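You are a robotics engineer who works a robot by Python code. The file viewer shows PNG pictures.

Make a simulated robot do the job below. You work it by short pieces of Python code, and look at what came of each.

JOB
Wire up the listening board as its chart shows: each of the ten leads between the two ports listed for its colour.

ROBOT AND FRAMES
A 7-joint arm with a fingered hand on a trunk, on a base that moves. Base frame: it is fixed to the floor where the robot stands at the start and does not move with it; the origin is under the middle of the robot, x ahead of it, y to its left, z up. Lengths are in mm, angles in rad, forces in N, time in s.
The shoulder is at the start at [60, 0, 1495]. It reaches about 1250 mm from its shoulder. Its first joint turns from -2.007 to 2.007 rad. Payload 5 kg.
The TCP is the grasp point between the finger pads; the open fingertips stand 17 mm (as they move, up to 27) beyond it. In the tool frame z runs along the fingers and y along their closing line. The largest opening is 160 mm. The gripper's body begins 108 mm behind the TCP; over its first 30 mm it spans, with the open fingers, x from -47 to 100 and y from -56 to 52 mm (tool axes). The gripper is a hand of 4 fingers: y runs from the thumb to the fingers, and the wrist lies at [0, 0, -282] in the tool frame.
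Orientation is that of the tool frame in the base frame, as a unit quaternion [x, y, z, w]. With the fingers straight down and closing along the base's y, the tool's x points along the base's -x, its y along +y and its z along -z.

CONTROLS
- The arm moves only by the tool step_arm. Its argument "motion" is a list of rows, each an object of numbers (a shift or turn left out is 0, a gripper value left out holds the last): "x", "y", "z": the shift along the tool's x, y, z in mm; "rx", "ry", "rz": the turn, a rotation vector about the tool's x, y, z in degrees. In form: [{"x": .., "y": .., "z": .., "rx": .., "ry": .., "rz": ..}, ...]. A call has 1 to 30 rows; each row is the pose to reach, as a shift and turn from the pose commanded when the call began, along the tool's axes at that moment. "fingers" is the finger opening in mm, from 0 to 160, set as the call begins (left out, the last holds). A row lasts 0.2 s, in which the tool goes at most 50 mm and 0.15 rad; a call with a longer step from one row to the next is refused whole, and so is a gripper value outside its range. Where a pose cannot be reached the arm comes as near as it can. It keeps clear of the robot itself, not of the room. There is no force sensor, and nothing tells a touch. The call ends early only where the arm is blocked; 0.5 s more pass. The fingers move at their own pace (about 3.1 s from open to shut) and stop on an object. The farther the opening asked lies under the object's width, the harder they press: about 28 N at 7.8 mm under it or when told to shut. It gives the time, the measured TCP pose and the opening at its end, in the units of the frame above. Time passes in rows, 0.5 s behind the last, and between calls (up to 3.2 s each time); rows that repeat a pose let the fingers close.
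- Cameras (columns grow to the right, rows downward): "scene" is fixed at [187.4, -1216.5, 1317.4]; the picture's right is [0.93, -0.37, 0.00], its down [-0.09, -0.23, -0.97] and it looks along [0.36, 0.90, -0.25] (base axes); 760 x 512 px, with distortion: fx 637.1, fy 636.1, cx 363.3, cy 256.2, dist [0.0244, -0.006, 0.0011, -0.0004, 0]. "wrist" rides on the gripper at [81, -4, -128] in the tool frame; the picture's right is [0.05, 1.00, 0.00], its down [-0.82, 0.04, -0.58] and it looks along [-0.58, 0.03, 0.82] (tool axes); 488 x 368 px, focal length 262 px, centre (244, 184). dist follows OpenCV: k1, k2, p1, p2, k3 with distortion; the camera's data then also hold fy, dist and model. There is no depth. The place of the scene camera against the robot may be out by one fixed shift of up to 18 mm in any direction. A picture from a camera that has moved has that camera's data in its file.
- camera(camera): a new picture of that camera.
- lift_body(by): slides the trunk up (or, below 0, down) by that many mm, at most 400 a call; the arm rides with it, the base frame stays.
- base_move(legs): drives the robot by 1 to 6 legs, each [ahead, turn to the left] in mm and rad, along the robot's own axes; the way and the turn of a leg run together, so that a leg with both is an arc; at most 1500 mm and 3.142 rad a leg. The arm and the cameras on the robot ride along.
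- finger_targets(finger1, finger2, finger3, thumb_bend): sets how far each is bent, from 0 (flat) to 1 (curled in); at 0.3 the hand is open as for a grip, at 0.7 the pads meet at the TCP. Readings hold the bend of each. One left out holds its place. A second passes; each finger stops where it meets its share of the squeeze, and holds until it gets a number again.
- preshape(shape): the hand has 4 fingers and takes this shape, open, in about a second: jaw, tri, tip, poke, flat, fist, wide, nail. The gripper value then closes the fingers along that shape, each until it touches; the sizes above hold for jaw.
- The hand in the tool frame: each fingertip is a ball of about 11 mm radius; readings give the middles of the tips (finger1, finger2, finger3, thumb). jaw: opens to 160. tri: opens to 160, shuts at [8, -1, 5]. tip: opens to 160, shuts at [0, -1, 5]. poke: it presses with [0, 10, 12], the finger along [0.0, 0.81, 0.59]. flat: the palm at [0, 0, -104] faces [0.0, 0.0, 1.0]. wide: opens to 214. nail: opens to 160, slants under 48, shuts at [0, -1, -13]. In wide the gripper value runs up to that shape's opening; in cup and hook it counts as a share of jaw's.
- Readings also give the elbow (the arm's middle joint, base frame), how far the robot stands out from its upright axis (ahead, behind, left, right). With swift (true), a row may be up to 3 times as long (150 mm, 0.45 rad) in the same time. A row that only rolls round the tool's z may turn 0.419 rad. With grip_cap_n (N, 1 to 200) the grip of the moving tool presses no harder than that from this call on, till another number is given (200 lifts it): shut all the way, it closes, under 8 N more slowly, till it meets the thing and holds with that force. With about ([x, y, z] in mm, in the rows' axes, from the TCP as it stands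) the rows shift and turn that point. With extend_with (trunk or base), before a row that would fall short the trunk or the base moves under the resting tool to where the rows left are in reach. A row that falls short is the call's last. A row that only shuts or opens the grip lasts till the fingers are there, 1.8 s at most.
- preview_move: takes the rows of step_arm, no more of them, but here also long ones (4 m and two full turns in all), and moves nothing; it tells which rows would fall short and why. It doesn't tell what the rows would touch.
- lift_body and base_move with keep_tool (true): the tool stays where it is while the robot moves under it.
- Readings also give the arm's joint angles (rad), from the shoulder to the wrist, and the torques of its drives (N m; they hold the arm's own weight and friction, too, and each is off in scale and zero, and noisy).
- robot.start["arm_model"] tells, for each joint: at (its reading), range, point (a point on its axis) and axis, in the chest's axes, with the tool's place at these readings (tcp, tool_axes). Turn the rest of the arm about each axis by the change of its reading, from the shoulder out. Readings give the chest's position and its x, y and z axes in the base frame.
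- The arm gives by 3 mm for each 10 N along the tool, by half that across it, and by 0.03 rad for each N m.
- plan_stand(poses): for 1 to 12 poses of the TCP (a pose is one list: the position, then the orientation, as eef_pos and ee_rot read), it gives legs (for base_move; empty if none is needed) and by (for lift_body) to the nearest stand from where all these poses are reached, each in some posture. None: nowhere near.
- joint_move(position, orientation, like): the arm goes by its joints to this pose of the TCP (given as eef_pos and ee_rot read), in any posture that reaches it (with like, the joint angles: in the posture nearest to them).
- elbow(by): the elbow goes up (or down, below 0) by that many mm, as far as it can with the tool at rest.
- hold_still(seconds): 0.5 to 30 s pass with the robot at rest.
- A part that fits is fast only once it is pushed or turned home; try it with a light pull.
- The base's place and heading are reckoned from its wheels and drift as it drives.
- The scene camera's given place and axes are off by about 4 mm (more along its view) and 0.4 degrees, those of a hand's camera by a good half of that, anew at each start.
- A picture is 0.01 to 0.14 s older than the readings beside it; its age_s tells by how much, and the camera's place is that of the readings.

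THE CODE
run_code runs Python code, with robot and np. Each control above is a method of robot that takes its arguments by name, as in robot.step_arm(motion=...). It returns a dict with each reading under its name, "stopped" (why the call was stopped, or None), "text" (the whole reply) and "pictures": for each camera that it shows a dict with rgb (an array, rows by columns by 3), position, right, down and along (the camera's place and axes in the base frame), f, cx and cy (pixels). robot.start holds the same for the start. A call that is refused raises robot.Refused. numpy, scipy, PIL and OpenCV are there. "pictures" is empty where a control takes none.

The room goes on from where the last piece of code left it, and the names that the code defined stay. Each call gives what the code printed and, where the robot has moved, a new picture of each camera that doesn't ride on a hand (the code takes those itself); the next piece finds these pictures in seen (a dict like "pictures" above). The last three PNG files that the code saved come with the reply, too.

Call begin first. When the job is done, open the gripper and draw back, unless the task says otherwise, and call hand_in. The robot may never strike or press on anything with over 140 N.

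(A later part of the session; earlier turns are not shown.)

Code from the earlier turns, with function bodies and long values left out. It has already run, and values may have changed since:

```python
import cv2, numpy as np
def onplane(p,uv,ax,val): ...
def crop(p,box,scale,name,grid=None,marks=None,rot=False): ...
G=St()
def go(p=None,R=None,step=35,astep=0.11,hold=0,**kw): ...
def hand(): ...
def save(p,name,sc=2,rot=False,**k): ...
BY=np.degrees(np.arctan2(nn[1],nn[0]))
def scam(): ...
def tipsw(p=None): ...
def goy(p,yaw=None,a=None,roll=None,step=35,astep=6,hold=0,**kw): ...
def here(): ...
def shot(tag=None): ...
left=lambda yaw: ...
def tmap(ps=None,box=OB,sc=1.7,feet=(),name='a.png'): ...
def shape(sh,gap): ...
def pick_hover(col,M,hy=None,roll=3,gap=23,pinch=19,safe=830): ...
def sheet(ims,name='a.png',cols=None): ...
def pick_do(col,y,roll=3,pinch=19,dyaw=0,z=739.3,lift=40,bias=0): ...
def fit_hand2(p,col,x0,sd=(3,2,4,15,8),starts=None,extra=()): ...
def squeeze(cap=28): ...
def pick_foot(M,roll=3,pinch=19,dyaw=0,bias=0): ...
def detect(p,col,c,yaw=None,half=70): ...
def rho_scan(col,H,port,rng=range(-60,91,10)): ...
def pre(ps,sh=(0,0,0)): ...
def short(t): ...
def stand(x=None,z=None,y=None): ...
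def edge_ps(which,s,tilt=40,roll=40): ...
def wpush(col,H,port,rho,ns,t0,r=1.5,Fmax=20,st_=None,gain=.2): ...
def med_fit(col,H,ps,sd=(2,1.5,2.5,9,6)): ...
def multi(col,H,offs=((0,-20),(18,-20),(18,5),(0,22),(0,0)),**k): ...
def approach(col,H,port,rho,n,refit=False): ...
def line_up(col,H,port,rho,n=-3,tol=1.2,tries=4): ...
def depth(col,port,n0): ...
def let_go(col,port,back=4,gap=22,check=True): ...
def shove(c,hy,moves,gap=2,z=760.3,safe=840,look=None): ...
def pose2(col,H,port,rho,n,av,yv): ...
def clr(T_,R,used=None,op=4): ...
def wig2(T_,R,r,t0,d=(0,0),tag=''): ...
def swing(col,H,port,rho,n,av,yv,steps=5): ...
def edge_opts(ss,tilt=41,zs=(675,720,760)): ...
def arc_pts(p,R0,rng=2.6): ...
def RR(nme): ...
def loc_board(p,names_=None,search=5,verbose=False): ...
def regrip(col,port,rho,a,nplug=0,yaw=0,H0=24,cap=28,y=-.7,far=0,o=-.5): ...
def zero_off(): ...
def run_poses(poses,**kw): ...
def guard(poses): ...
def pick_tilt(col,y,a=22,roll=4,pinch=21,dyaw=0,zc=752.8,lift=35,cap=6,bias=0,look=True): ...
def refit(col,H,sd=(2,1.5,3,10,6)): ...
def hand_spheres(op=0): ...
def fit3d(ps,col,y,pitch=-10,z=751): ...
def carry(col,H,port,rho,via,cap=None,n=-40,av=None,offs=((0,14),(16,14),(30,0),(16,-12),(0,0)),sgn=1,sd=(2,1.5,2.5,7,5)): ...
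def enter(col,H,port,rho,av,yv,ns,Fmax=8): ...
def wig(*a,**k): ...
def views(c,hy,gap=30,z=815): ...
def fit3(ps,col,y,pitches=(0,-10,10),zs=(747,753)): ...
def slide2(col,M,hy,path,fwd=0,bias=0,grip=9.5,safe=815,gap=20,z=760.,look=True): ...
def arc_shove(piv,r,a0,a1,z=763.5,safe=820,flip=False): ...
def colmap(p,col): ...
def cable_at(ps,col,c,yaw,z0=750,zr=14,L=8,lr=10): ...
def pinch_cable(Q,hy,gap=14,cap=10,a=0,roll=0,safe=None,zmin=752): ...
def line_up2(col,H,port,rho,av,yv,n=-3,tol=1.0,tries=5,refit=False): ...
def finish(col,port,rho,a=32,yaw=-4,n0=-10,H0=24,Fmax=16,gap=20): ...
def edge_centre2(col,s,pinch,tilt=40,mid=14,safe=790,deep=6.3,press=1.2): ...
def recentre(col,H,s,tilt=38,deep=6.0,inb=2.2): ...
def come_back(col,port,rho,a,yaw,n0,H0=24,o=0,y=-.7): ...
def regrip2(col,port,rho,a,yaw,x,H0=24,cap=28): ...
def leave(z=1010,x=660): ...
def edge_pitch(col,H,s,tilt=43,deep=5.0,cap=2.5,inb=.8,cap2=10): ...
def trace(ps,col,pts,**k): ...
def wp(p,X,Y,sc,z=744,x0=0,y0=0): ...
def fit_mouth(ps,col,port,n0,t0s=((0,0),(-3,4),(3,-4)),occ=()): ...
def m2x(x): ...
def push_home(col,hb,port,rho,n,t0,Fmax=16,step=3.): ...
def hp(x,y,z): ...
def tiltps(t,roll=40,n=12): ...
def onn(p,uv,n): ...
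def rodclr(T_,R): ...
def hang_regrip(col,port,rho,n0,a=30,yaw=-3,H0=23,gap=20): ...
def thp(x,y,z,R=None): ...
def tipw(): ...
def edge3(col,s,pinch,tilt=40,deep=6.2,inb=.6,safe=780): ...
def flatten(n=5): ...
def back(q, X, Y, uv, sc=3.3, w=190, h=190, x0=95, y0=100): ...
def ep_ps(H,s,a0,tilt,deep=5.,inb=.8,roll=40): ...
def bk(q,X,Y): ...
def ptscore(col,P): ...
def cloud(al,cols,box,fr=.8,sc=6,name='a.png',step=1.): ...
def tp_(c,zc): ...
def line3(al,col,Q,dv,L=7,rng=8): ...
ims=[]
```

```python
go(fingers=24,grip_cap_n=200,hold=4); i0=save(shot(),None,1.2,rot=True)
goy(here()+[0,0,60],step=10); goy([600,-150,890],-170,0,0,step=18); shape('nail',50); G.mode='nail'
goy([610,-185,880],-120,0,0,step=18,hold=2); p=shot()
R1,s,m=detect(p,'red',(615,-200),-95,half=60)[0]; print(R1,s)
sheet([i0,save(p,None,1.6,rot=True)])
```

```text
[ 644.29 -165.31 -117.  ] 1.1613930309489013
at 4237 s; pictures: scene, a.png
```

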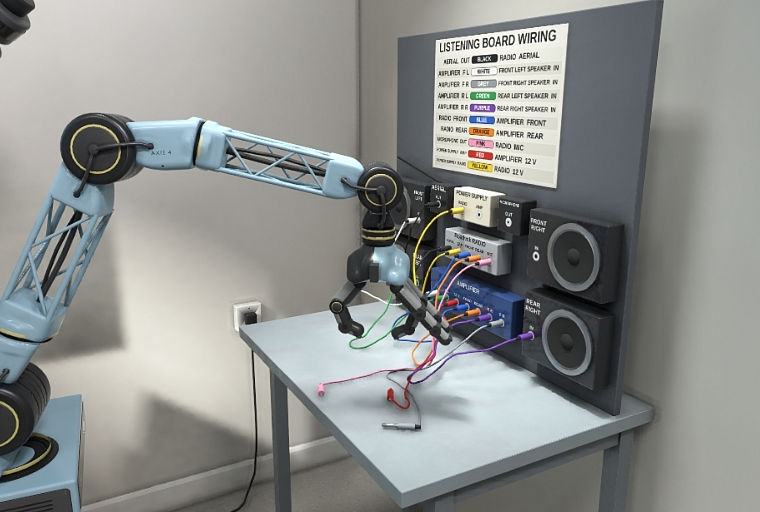

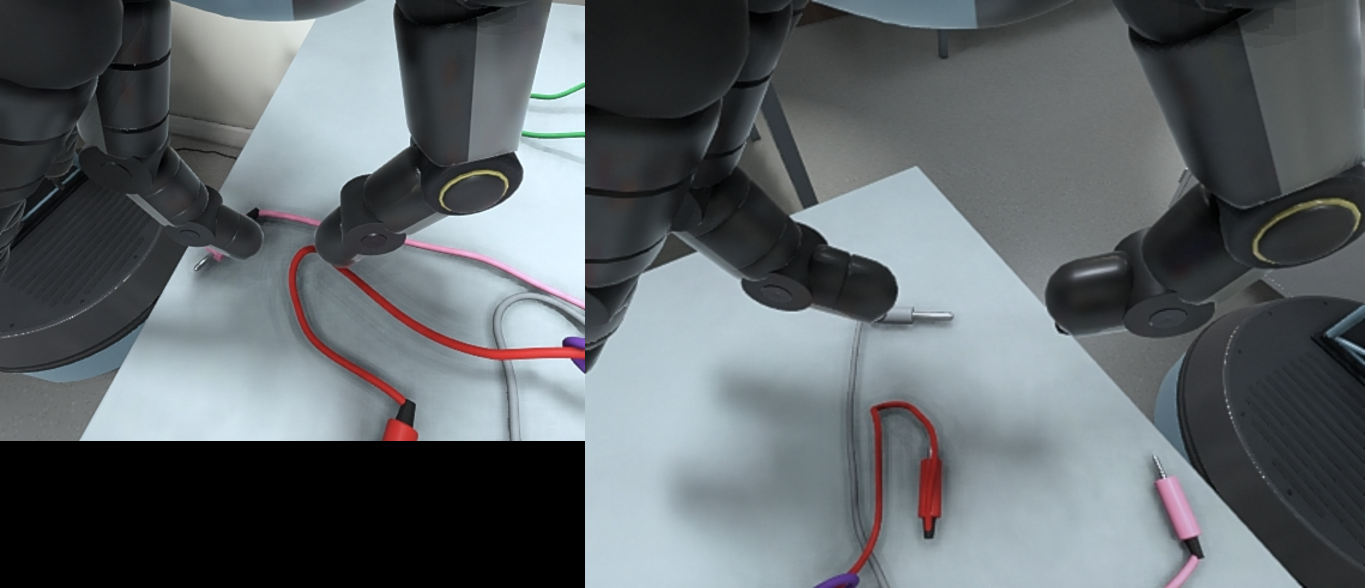

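```python
ps=[p]; shape('tip',40); G.mode='tip'
for P,yw,a_,r_ in (([630,-215,820],-120,0,20),([615,-195,830],-120,0,-20),([620,-215,820],-150,10,0)):
    goy(P,yw,a_,r_,step=15,hold=2); ps.append(shot())
CL=cloud(ps,('red',),((595,700),(-250,-130),(741,800)),fr=.85,sc=5,step=1.25)
sheet([save(q,None,1.25,rot=True) for q in ps[1:]],'b.png')
```

```text
red 1.0 5539
at 4247 s; pictures: scene, a.png, b.png
```

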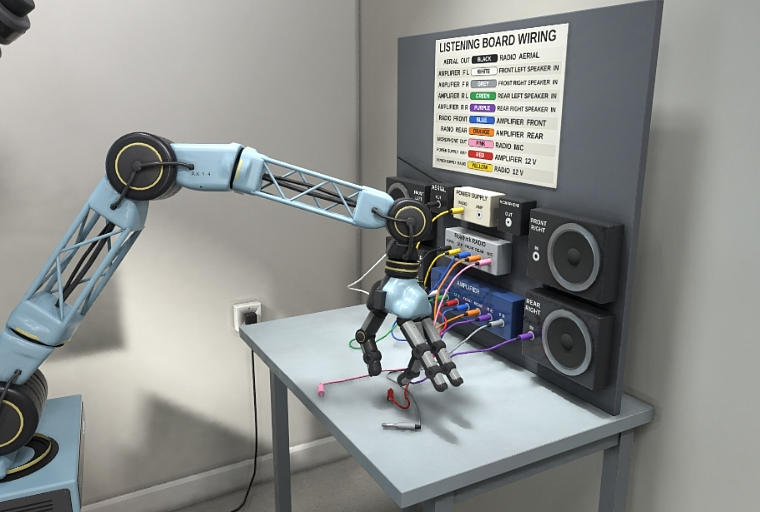

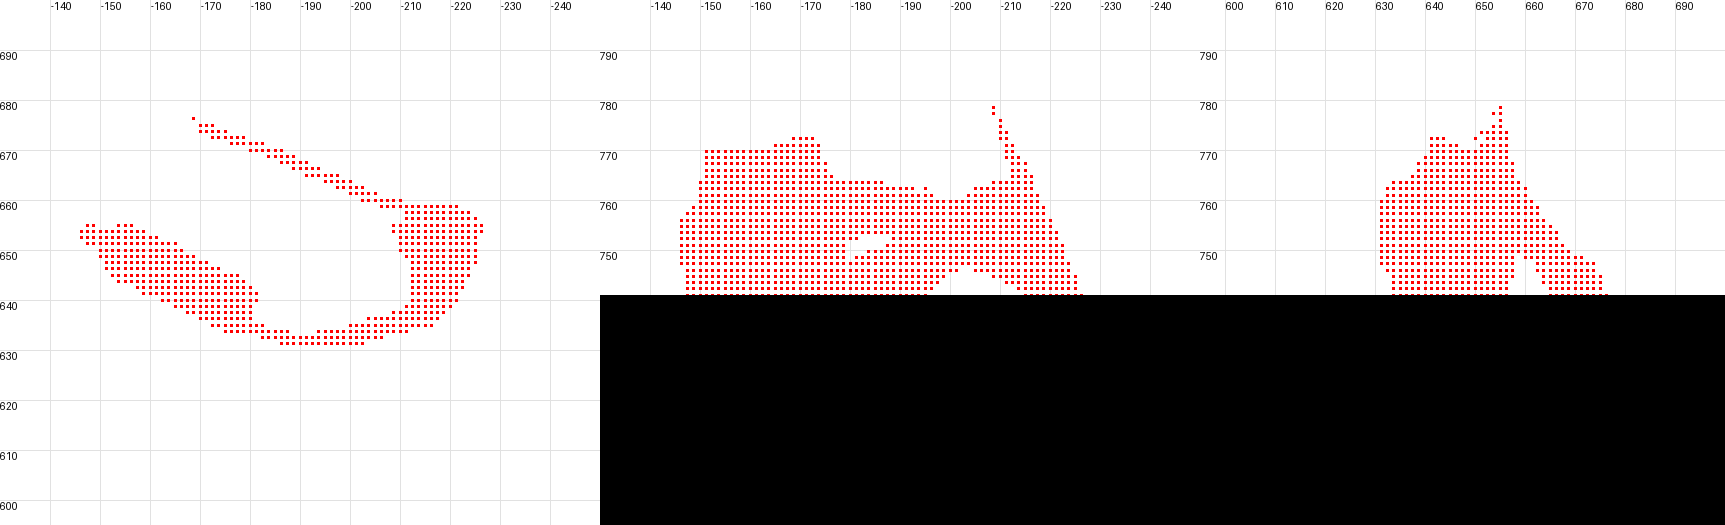

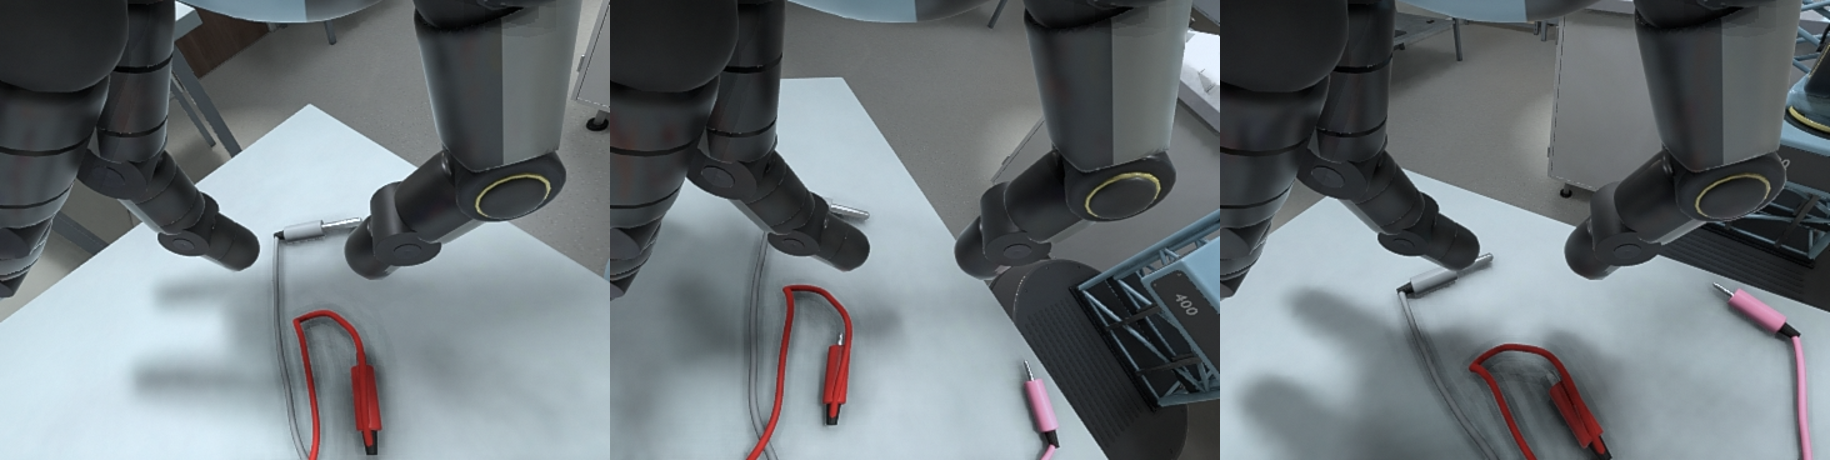

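```python
for Q,dv in (((632,-192,755),(-.1,-1,0)),((634,-203,755),(.3,-1,0)),((642,-215,755),(1,-.6,0))): q_,d_=line3(ps,'red',Q,dv,L=5,rng=7)
Q,dv=line3(ps,'red',(633,-201,755),(.25,-1,0),L=5,rng=6); hy=np.degrees(np.arctan2(dv[1],dv[0])); print(hy)
shape('tip',14); goy([632,-201,800],hy,0,3,step=12,hold=2); ps.append(shot()); Q,dv=line3(ps,'red',Q,dv,L=5,rng=4)
Q[2]-=1.0
ims=pinch_cable(Q,hy,gap=14,cap=12,roll=3,zmin=752.5); print(tipsw()[[1,3]]); sheet(ims)
```

```text
red [ 632.1 -192.   757.2] [-0.03 -0.96 -0.29] 0.66 [0.59, 0.7, 0.69, 0.68]
red [ 633.6 -203.1  752.7] [ 0.27 -0.91 -0.3 ] 0.62 [0.55, 0.69, 0.63, 0.62]
red [ 639.5 -219.1  741.8] [ 0.5  -0.67 -0.54] 0.61 [0.52, 0.67, 0.6, 0.64]
red [ 633.3 -200.9  754.2] [ 0.26 -0.93 -0.25] 0.63 [0.56, 0.69, 0.63, 0.62]
-74.4953077438849
red [ 633.4 -200.9  754.3] [ 0.26 -0.93 -0.25] 0.64 [0.56, 0.69, 0.63, 0.62, 0.7]
down [-0.04  0.09 -0.26]
tip gap 0.1 bend [0.14, 0.71, 0.15, 0.7] tips [[30.0, 110.2, -3.7], [-0.6, 7.5, 7.3], [-29.5, 109.7, -0.9], [0.0, -10.8, 5.2]]
[[ 642.29 -198.99  763.31]
 [ 624.69 -203.47  764.16]]
at 4261 s; pictures: scene, a.png
```

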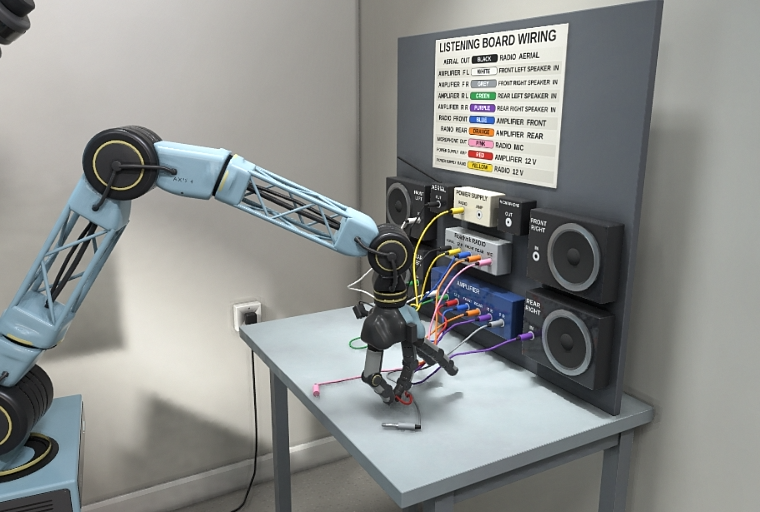

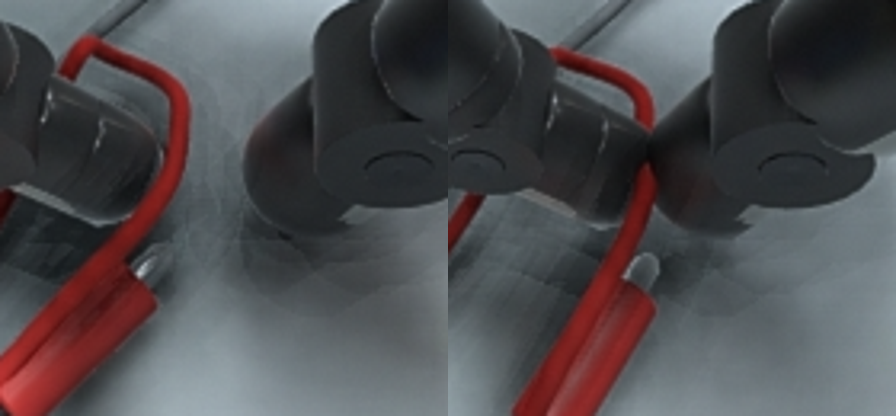

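```python
ims=[]
goy([630,-195,830],step=6,hold=1); goy([620,-200,865],-40,0,3,step=6,astep=4,hold=2); ims.append(save(shot(),None,1.1,rot=True))
goy([600,-205,865],15,0,3,step=6,astep=4,hold=3); ims.append(save(shot(),None,1.1,rot=True))
sheet(ims+[crop(scam(),(290,290,540,450),2.6,None)])
```

```text
at 4269 s; pictures: scene, a.png
```

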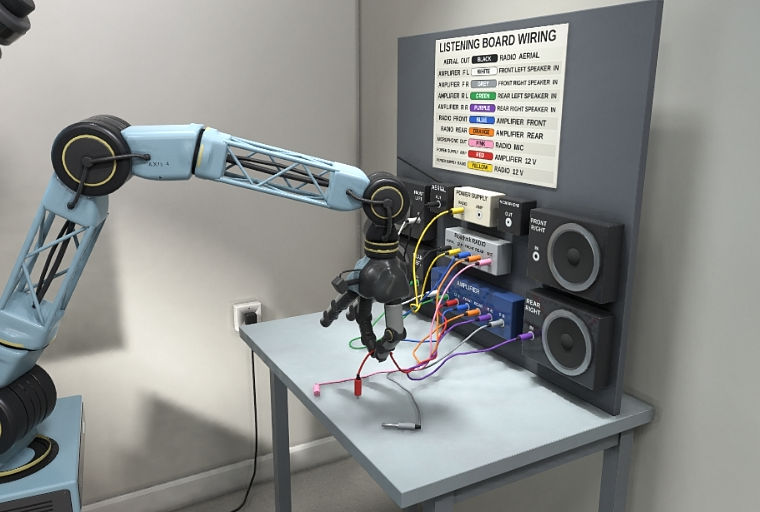

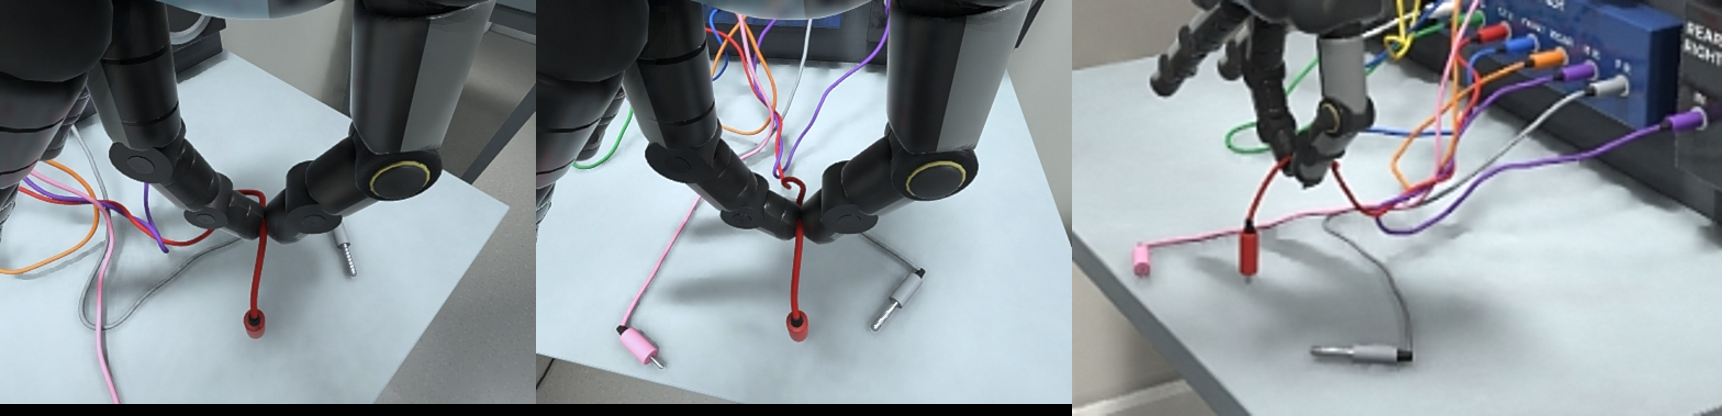

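```python
ims=[]
goy([598,-195,838],step=4,hold=2); goy([604,-193,825],step=3,hold=1); goy([628,-186,800],step=3,hold=1); ims.append(save(shot(),None,1.1,rot=True))
goy([652,-180,772],step=3,hold=1); goy([656,-179,764],step=3,hold=2); ims.append(save(shot(),None,1.1,rot=True))
go(fingers=12,grip_cap_n=200,hold=3); go(fingers=45,hold=5); ims.append(save(shot(),None,1.1,rot=True))
sheet(ims)
```

```text
at 4283 s; pictures: scene, a.png
```

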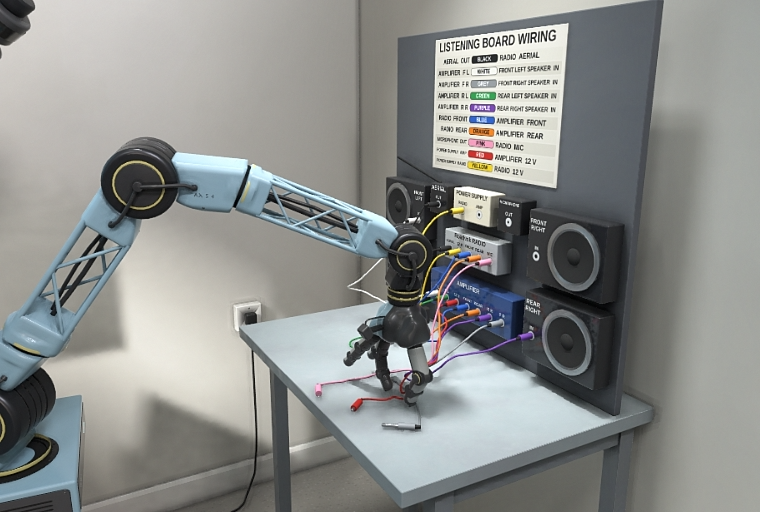

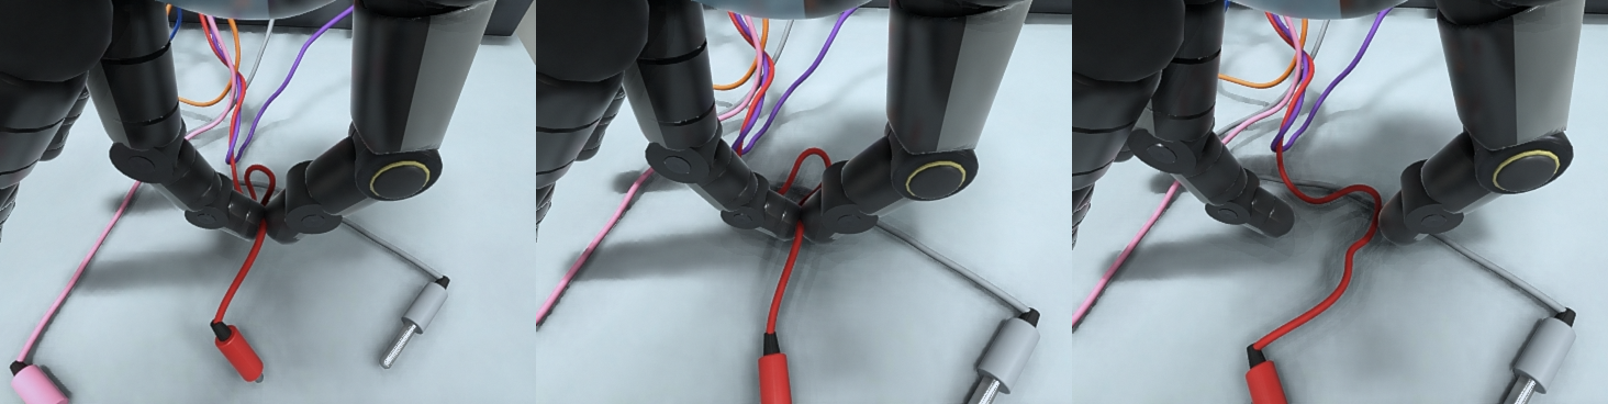

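```python
goy(here()-left(15)*14+[0,0,2],step=3,hold=1); goy(here()+[0,0,30],step=5,hold=1); i0=save(shot(),None,1.1,rot=True)
goy([600,-195,860],-60,0,0,step=15); shape('nail',40); G.mode='nail'; goy([560,-195,860],-150,0,0,step=15,hold=2); stand(z=720); p=shot()
R1,s,m=detect(p,'red',(565,-190),-150,half=60)[0]; print(R1,s)
y,s,im,p2=pick_hover('red',R1,pinch=21)
sheet([i0,save(p,None,1.2,rot=True),im])
```

```text
trunk kept to [0.2 0.5 1.6] [0.02 0.36 0.13] [-101.1, 0.0, 0.002] 719.6 None
[ 566.21 -175.07 -136.05] 1.019943937011653
hover red [ 566.   -173.69 -134.33] 0.95 moved [-0.21  1.37]
at 4304 s; pictures: scene, a.png
```

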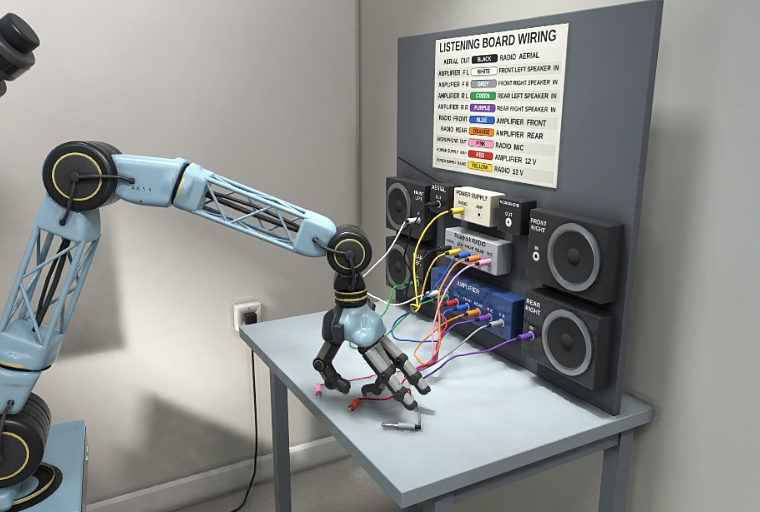

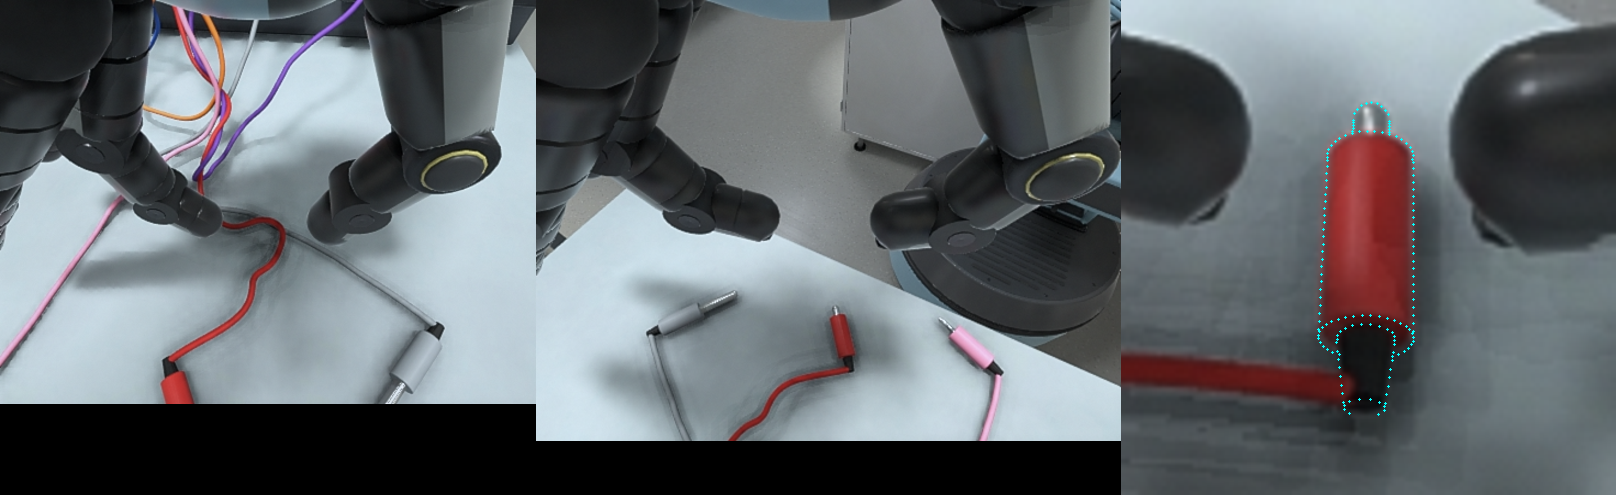

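```python
a_=onplane(p,(488-(698-536)/1.2,368-308/1.2),2,746.5); b_=onplane(p,(488-(660-536)/1.2,368-327/1.2),2,746.5); print(a_,b_)
tmap([p],box=(490,-340,700,-60),sc=3,feet=[pick_foot(y,pinch=20)])
```

```text
[ 609.61 -282.81  746.5 ] [ 635.78 -295.73  746.5 ]
at 4304 s; pictures: a.png
```

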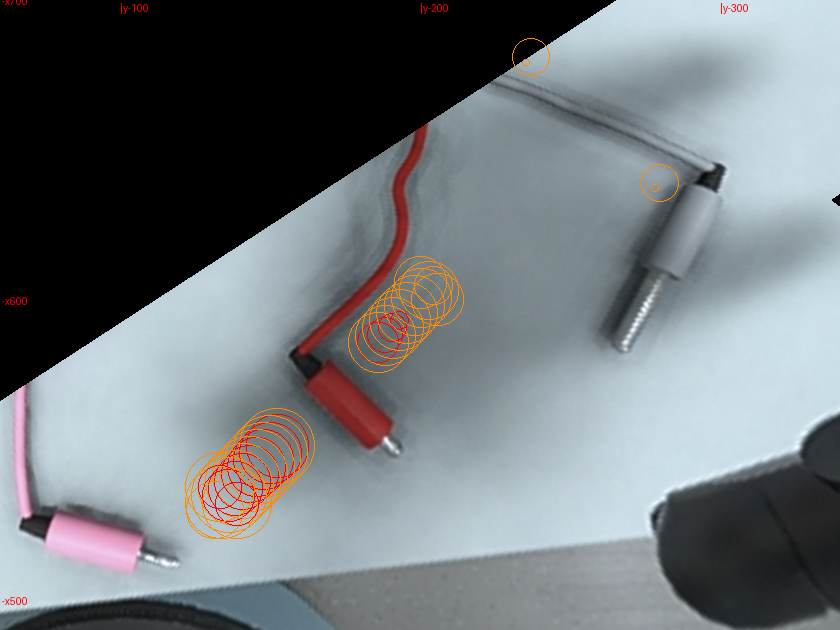

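```python
h,s,im=pick_do('red',y,pinch=20)
goy([545,-195,800],-100,0,10,step=8,astep=5,hold=1); stand(z=682)
edge_opts([-150,-170,-190,-210],zs=(682,700))
sheet([im,save(shot(),None,1.3,rot=True),crop(scam(),(300,290,540,460),2.8,None)])
```

```text
down [-0.26  0.16  0.8 ] [ -0.26 -27.15  -0.19 -18.43  -0.16  -0.44   0.18]
nail gap 4.5 bend [0.26, 0.74, 0.26, 0.59] tips [[29.9, 95.6, 4.6], [0.5, 11.5, -11.6], [-30.2, 95.0, 3.5], [-0.4, -16.7, -14.5]]
inhand [-11.23  -2.22   4.5   -5.35   0.18] 1.43
trunk kept to [ 0.9 -0.2  0.8] [-0.45  0.51 -0.14] [-101.1, 0.0, 0.002] 681.9 None
682 [(-150, 'ok'), (-170, 'ok'), (-190, 'ok'), (-210, 'ok')]
700 [(-150, 'ok'), (-170, 'ok'), (-190, 'ok'), (-210, 'ok')]
at 4317 s; pictures: scene, a.png
```

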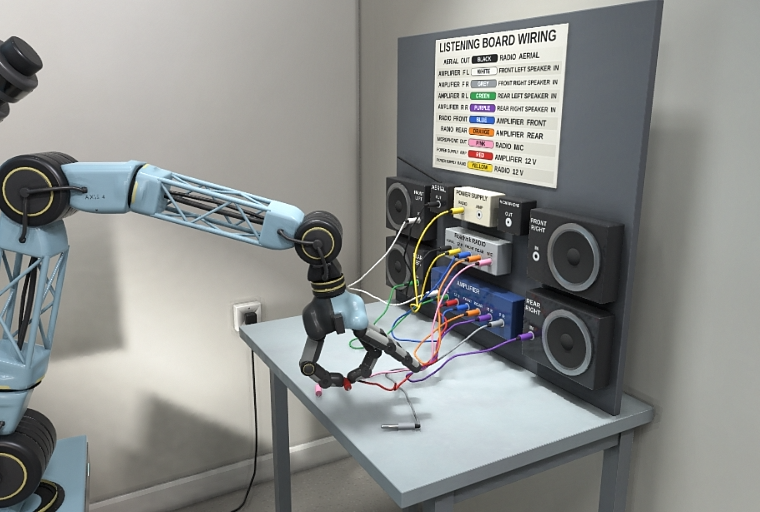

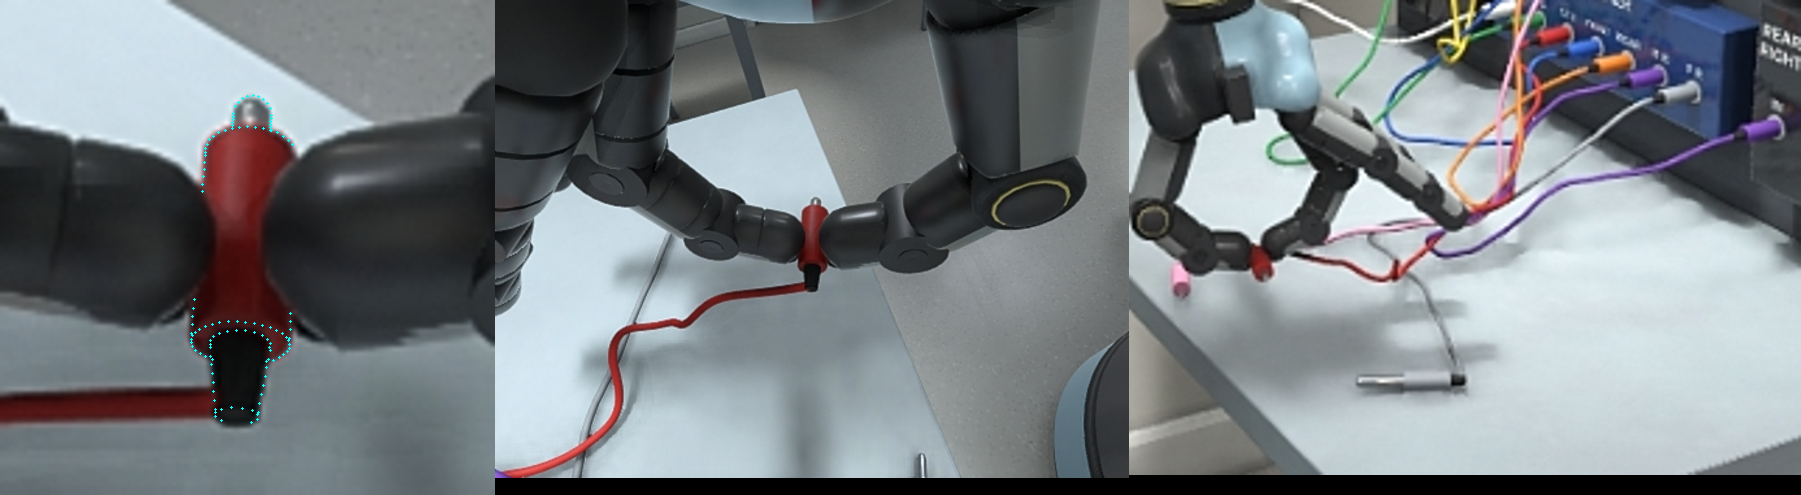

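```python
H,ims=edge3('red',-175,22,tilt=42); hand(); sheet(ims)
```

```text
edge scan [0.4 0.6 0.2 0.6 0.6 0.  0.6 0.4 0.4]
press -3.1
eased -0.2 11.0
roll 40 gap 8.5
inhand [ 20.64  -1.07  -0.27  26.47 -10.37] 1.24 | alt []
fingers gap 132.2 bend [0.0, 0.74, 0.02, 0.58] tips [[29.9, 126.2, -16.3], [-0.6, 12.7, -11.2], [-29.4, 123.9, -14.1], [-0.3, -17.9, -13.8]]
at 4335 s; pictures: scene, a.png
```

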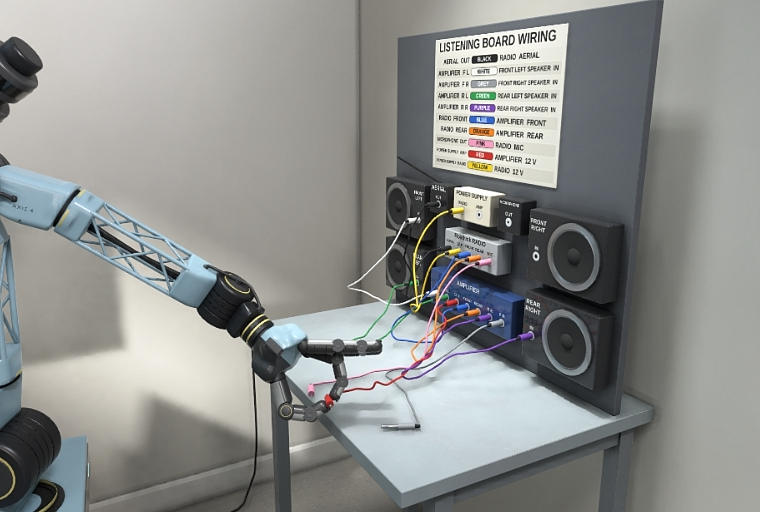

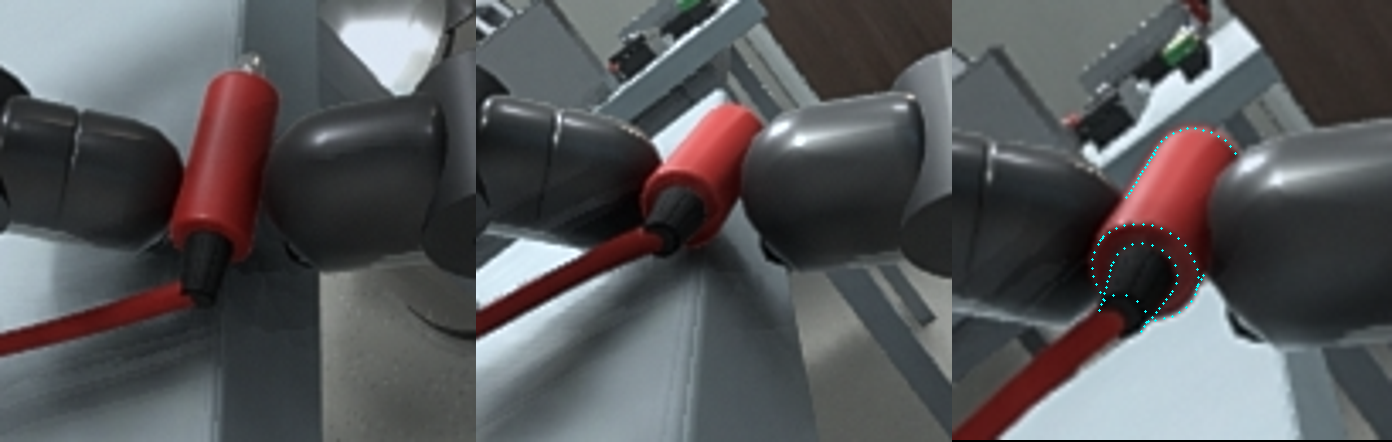

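```python
goy(here()+[40,0,30],a=22,roll=15,step=12,astep=5); squeeze(20)
goy([600,-200,890],-50,24,10,step=10,astep=5)
stand(z=850)
goy([660,-140,990],-8,25,15,step=10,astep=5)
stand(x=-35,z=930)
go(fingers=0,grip_cap_n=22,hold=3); flatten(); hand()
H,s_,m=fit_hand2(shot(),'red',H,sd=(2,1.5,2,8,6))
print(rho_scan('red',H,'psA',range(10,71,10)))
sheet([save(shot(),None,1.4,rot=True),crop(scam(),(290,170,550,440),2.0,None)])
```

```text
gap 6.4
fingers gap 131.4 bend [0.0, 0.74, 0.0, 0.59] tips [[29.4, 126.4, -15.3], [0.0, 12.1, -12.9], [-30.4, 126.1, -15.7], [-0.2, -17.2, -15.2]]
trunk kept to [ 0.8  0.5 -1. ] [0.11 0.18 0.05] [-101.1, 0.0, 0.002] 847.9 None
trunk kept to [ 0.3 -0.   0.4] [-0.43  0.52 -0.07] [-101.1, 0.0, 0.002] 902.2 None
base kept to [ 0.1 -0.   0.2] [-0.43  0.52 -0.07] [-101.1, 0.0, 0.002] 902.2 None
fingers gap 126.9 bend [0.03, 0.74, 0.01, 0.59] tips [[30.0, 121.6, -11.9], [-0.4, 13.1, -11.6], [-30.1, 124.3, -14.6], [0.0, -17.1, -15.0]]
inhand [21.14 -0.52  0.11 26.39 -7.53] 0.95 | alt []
[(10, (2.7, 3, 4.9, 1)), (20, (3.8, 0, 10.7, 1)), (30, (3.3, 0, 17.3, 1)), (40, (2.8, 0, 24.4, 1)), (50, (3.8, 0, 31.3, 1)), (60, (6.0, 0, 34.9, 0)), (70, (6.4, 0, 22.4, 0))]
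None
at 4355 s; pictures: scene, a.png
```

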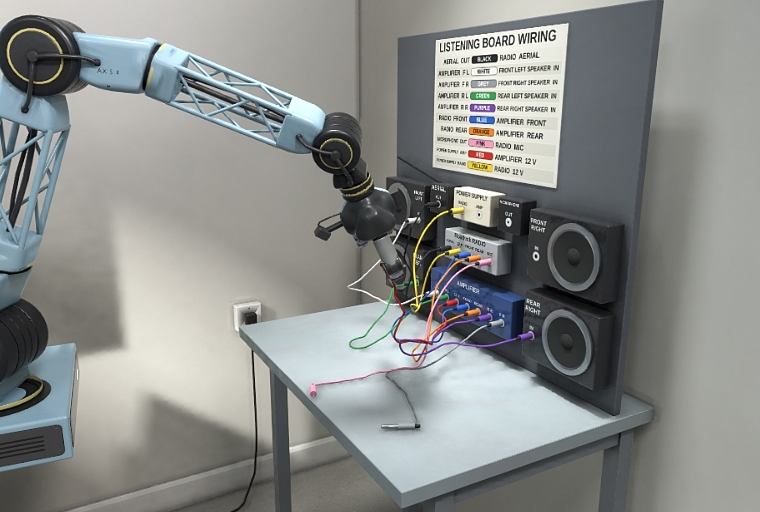

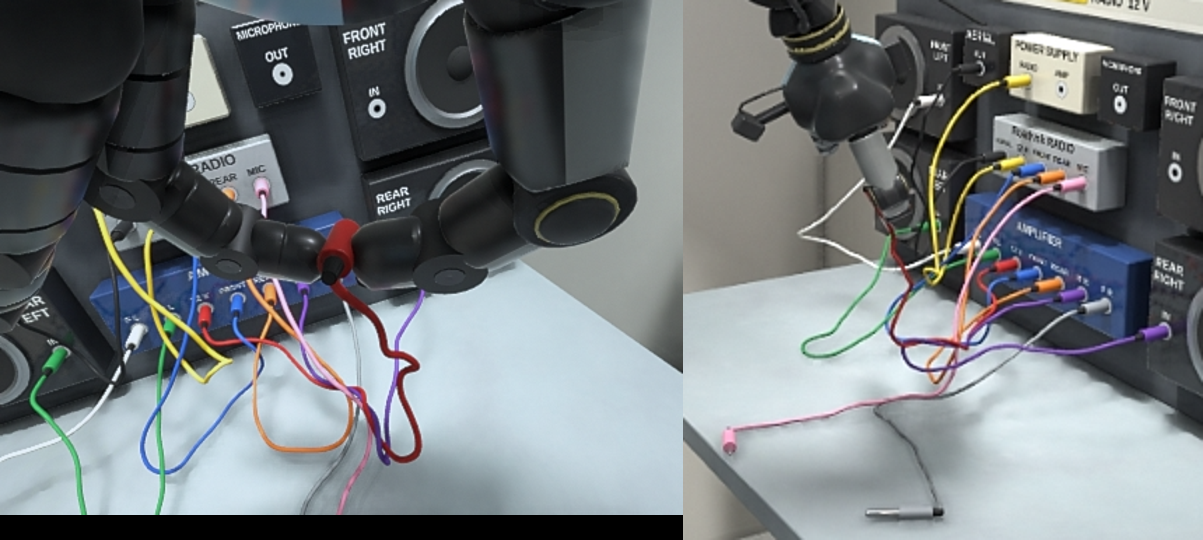

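```python
print(G.last['text'][:10]); goy([730,-90,1045],BY,25,30,step=10,astep=5); stand(x=-40,z=930); stand(x=-40,z=930)
H,ims=carry('red',H,'psA',40,[]); hand(); print(H)
for av,yv in ((H[3],H[4]),(H[3],-5)): print([clr(*pose2('red',H,'psA',40,n,av,yv)) for n in (0,5,9.5)])
sheet(ims)
```

```text
t: 4354.8

trunk kept to [ 0.9 -0.5 -1.2] [-0.45  0.23 -0.17] [-101.1, 0.0, 0.002] 929.0 None
base kept to [-0.2 -0.4  0. ] [-0.45  0.23 -0.17] [-89.3, 3.6, 0.0] 929.7 None
base kept to [-0.1  0.1  0.3] [-0.45  0.23 -0.17] [-89.4, 3.6, 0.0] 929.8 None
t 4363.4 pos [ 850.3  -30.5 1053.3] err [-4.07 -0.38 -1.6 ] rerr(deg) [-0.34  0.23 -0.28] gap 127.5 q [0.447, 0.686, 0.319, 1.117, 0.672, 1.171, -2.07]
inhand [21.95 -0.22  0.36 27.32 -7.  ] 1.0 | alt [(np.float64(0.72), [21.4, -1.5, 0.8, 25.6, -3.3])]
fingers gap 127.9 bend [0.02, 0.74, 0.0, 0.59] tips [[30.2, 123.8, -12.9], [-0.4, 13.1, -10.9], [-29.8, 125.2, -13.8], [0.0, -17.1, -15.0]]
[21.95 -0.22  0.36 27.32 -7.  ]
[(13.0, 0, 25.6), (8.1, 0, 24.7), (3.7, 0, 24.1)]
[(14.5, 0, 25.1), (9.5, 0, 24.3), (5.1, 0, 23.9)]
at 4368 s; pictures: scene, a.png
```

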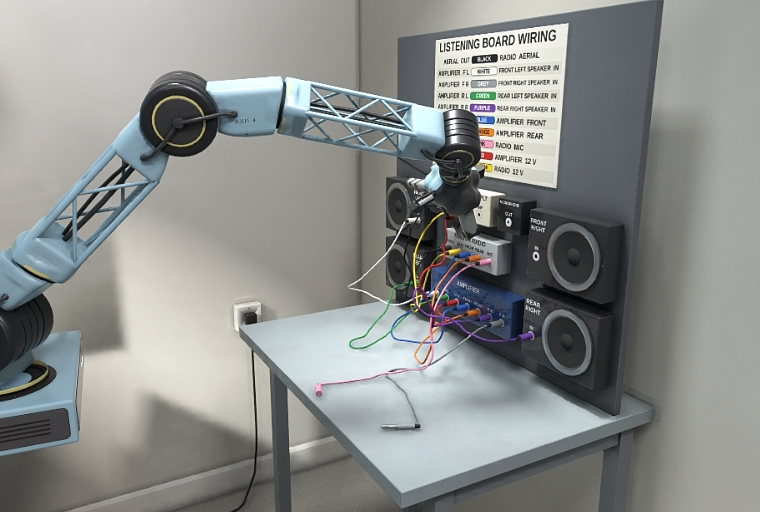

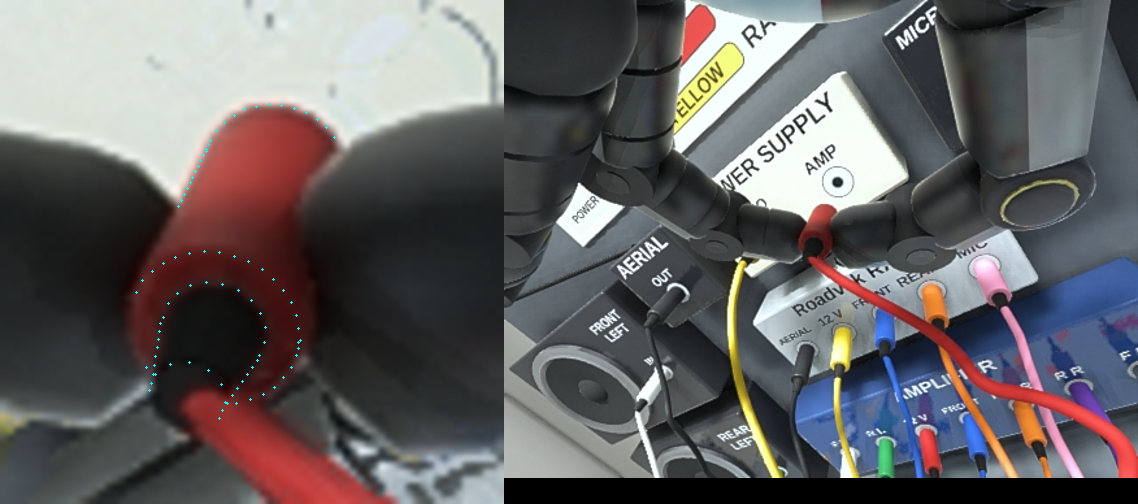

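```python
av,yv=H[3],-6
print(short(pre([(pose2('red',H,'psA',40,n,av,yv)[0]-G.off,pose2('red',H,'psA',40,n,av,yv)[1]) for n in (-30,-20,-10,0,10,16)])))
H,tb,im=line_up2('red',H,'psA',40,av,yv,n=-3)
t0,n,im2=enter('red',H,'psA',40,av,yv,[-1,1,3,5,7])
x,im3=depth('red','psA',-4)
sheet([im,im2,im3])
```

```text
ok
loc {'aF': 31, 'aR': 35, 'aRR': 25, 'aer': 38, 'psA': 27, 'psR': 9, 'r12': 34, 'rAer': 35, 'rF': 34, 'rMic': 34, 'rR': 28} [ 0.49 -1.14 -0.13] [-0.   -0.01 -0.05] mad 0.09
tip n,l,u [-8.32 -0.75 -0.03] dir deg [-0.75 -0.93] hand off [-5.19 -2.71  0.06]
loc {'aF': 34, 'aR': 36, 'aRR': 26, 'aer': 38, 'psA': 25, 'psR': 13, 'r12': 36, 'rAer': 35, 'rF': 28, 'rMic': 36, 'rR': 30} [ 0.14 -2.13  0.69] [-0.03 -0.02 -0.1 ] mad 0.13
tip n,l,u [-2.29 -0.34  0.47] dir deg [-0.69 -0.88] hand off [-4.28 -2.72  0.21]
-1 lag [-0.6  2.2 -2. ] F [-0. -0.  0.]
1 lag [-1.4  1.6 -0.7] F [-0. -1. -1.]
3 lag [-1.4  1.2 -0.6] F [-0.  0.  1.]
5 lag [-0.6  0.6 -1.3] F [1. 0. 0.]
7 lag [-2.2  1.6 -1.6] F [3. 1. 0.]
depth [-4.12  0.17  0.12  0.47 -0.16] 0.87
at 4378 s; pictures: scene, a.png
```

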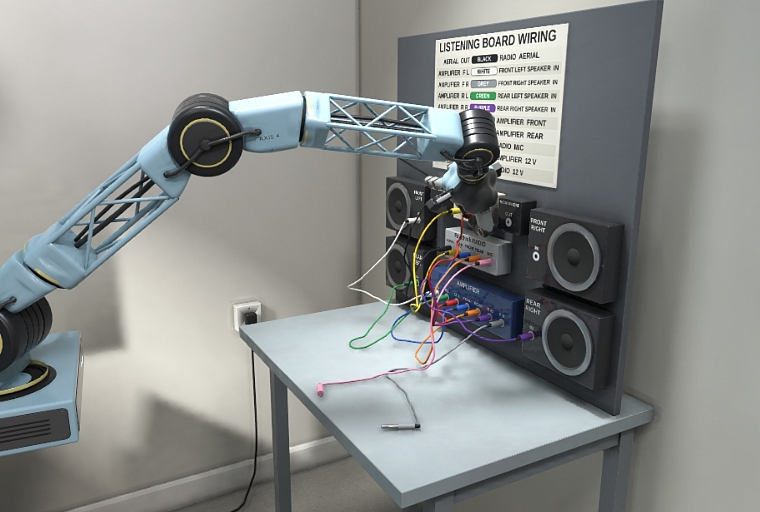

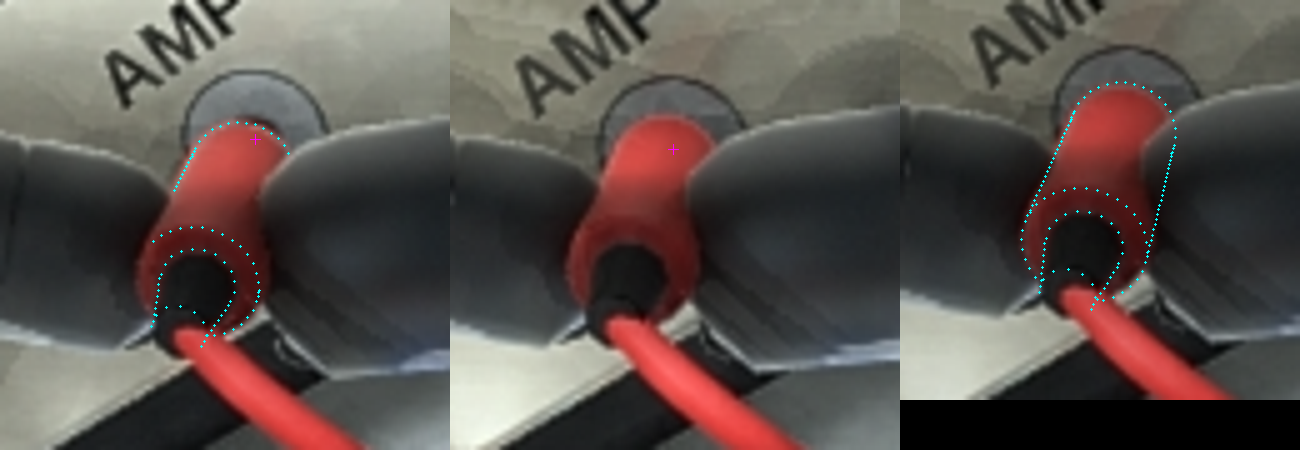

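```python
G.margin=-2
try:
    for n in (9,10.5,12,13.5,15,16.5):
        e,F=wig2(*pose2('red',H,'psA',40,n,av,yv),.9,t0,tag=n)
        x,im=depth('red','psA',-1.5)
        if F[0]>13: break
finally: G.margin=1
sheet([im])
```

```text
9 lag [-2.3  0.9 -2. ] F [ 5. -0. -0.]
depth [-2.62  0.13  0.07  0.77  0.16] 0.91
10.5 lag [-3.4  2.1 -1.7] F [ 8. -1.  1.]
depth [-2.14  0.16  0.09  0.83 -0.24] 0.91
12 lag [-2.7  0.8 -0.2] F [ 8. -1.  1.]
depth [ 0.24  0.14  0.05  1.11 -0.83] 0.88
13.5 lag [-1.3  0.3  0.2] F [ 8. -1.  1.]
depth [ 1.25  0.14  0.05  0.95 -0.72] 0.85
15 lag [-3.3  1.9 -1.3] F [10.  0.  2.]
depth [ 1.65  0.17  0.18  0.48 -0.93] 0.81
Traceback (most recent call last):
  File "code407", line 4, in <module>
    e,F=wig2(*pose2('red',H,'psA',40,n,av,yv),.9,t0,tag=n)
        ~~~~^^^^^^^^^^^^^^^^^^^^^^^^^^^^^^^^^^^^^^^^^^^^^^
  File "code125", line 4, in wig2
    run_poses(ps+[(c,R)]*2); e=np.array([n_,l_,u_])@(meas()[0]-T_); F=wrench(t0); print(tag,'lag',e.round(1),'F',F.round(0)); return e,F
    ~~~~~~~~~^^^^^^^^^^^^^^
  File "code148", line 13, in run_poses
    if w<G.margin and w<guard([(G.p,G.R)])-.3: raise RuntimeError('guard: board clearance %.1f'%w)
                                               ^^^^^^^^^^^^^^^^^^^^^^^^^^^^^^^^^^^^^^^^^^^^^^^^^^^
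RuntimeError: guard: board clearance -2.8
at 4386 s; pictures: scene
```

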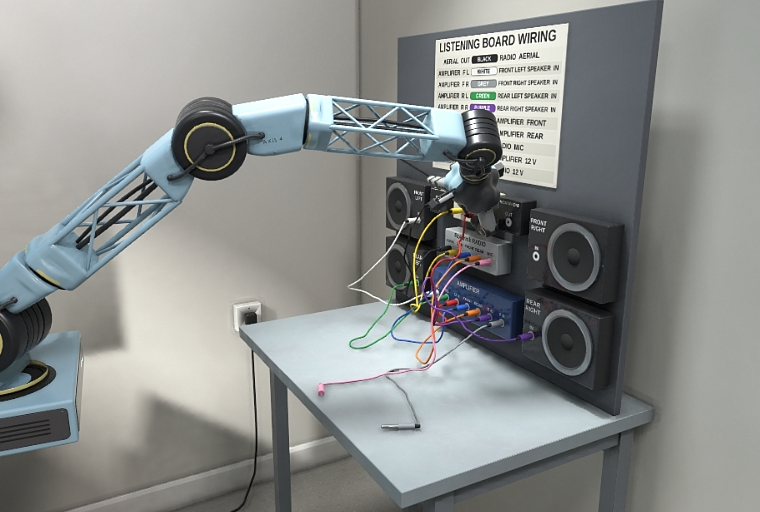

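```python
G.margin=-5
try:
    e,F=wig2(*pose2('red',H,'psA',40,16.5,av,yv),.6,t0,tag=16.5); x,im=depth('red','psA',0)
    x,ims=let_go('red','psA',back=3.5)
finally: G.margin=1
sheet([im]+ims)
```

```text
16.5 lag [-4.5  1.9 -1.5] F [12. -1.  3.]
depth [ 1.75  0.17  0.13  0.34 -0.39] 0.84
loc {'aRR': 36, 'aer': 37, 'psA': 28, 'psR': 26, 'r12': 22, 'rAer': 29, 'rF': 36, 'rMic': 32, 'rR': 35} [ 0.29 -1.46  0.7 ] [-0.07 -0.06 -0.12] mad 0.11
loc {'aer': 37, 'psA': 23, 'psR': 24, 'r12': 19, 'rAer': 31, 'rF': 30, 'rMic': 28, 'rR': 17} [-0.   -0.9   0.65] [-0.14  0.   -0.14] mad 0.11
seat [ 0.44  0.23 -0.02  0.32  0.46] 1.13
at 4394 s; pictures: scene, a.png
```

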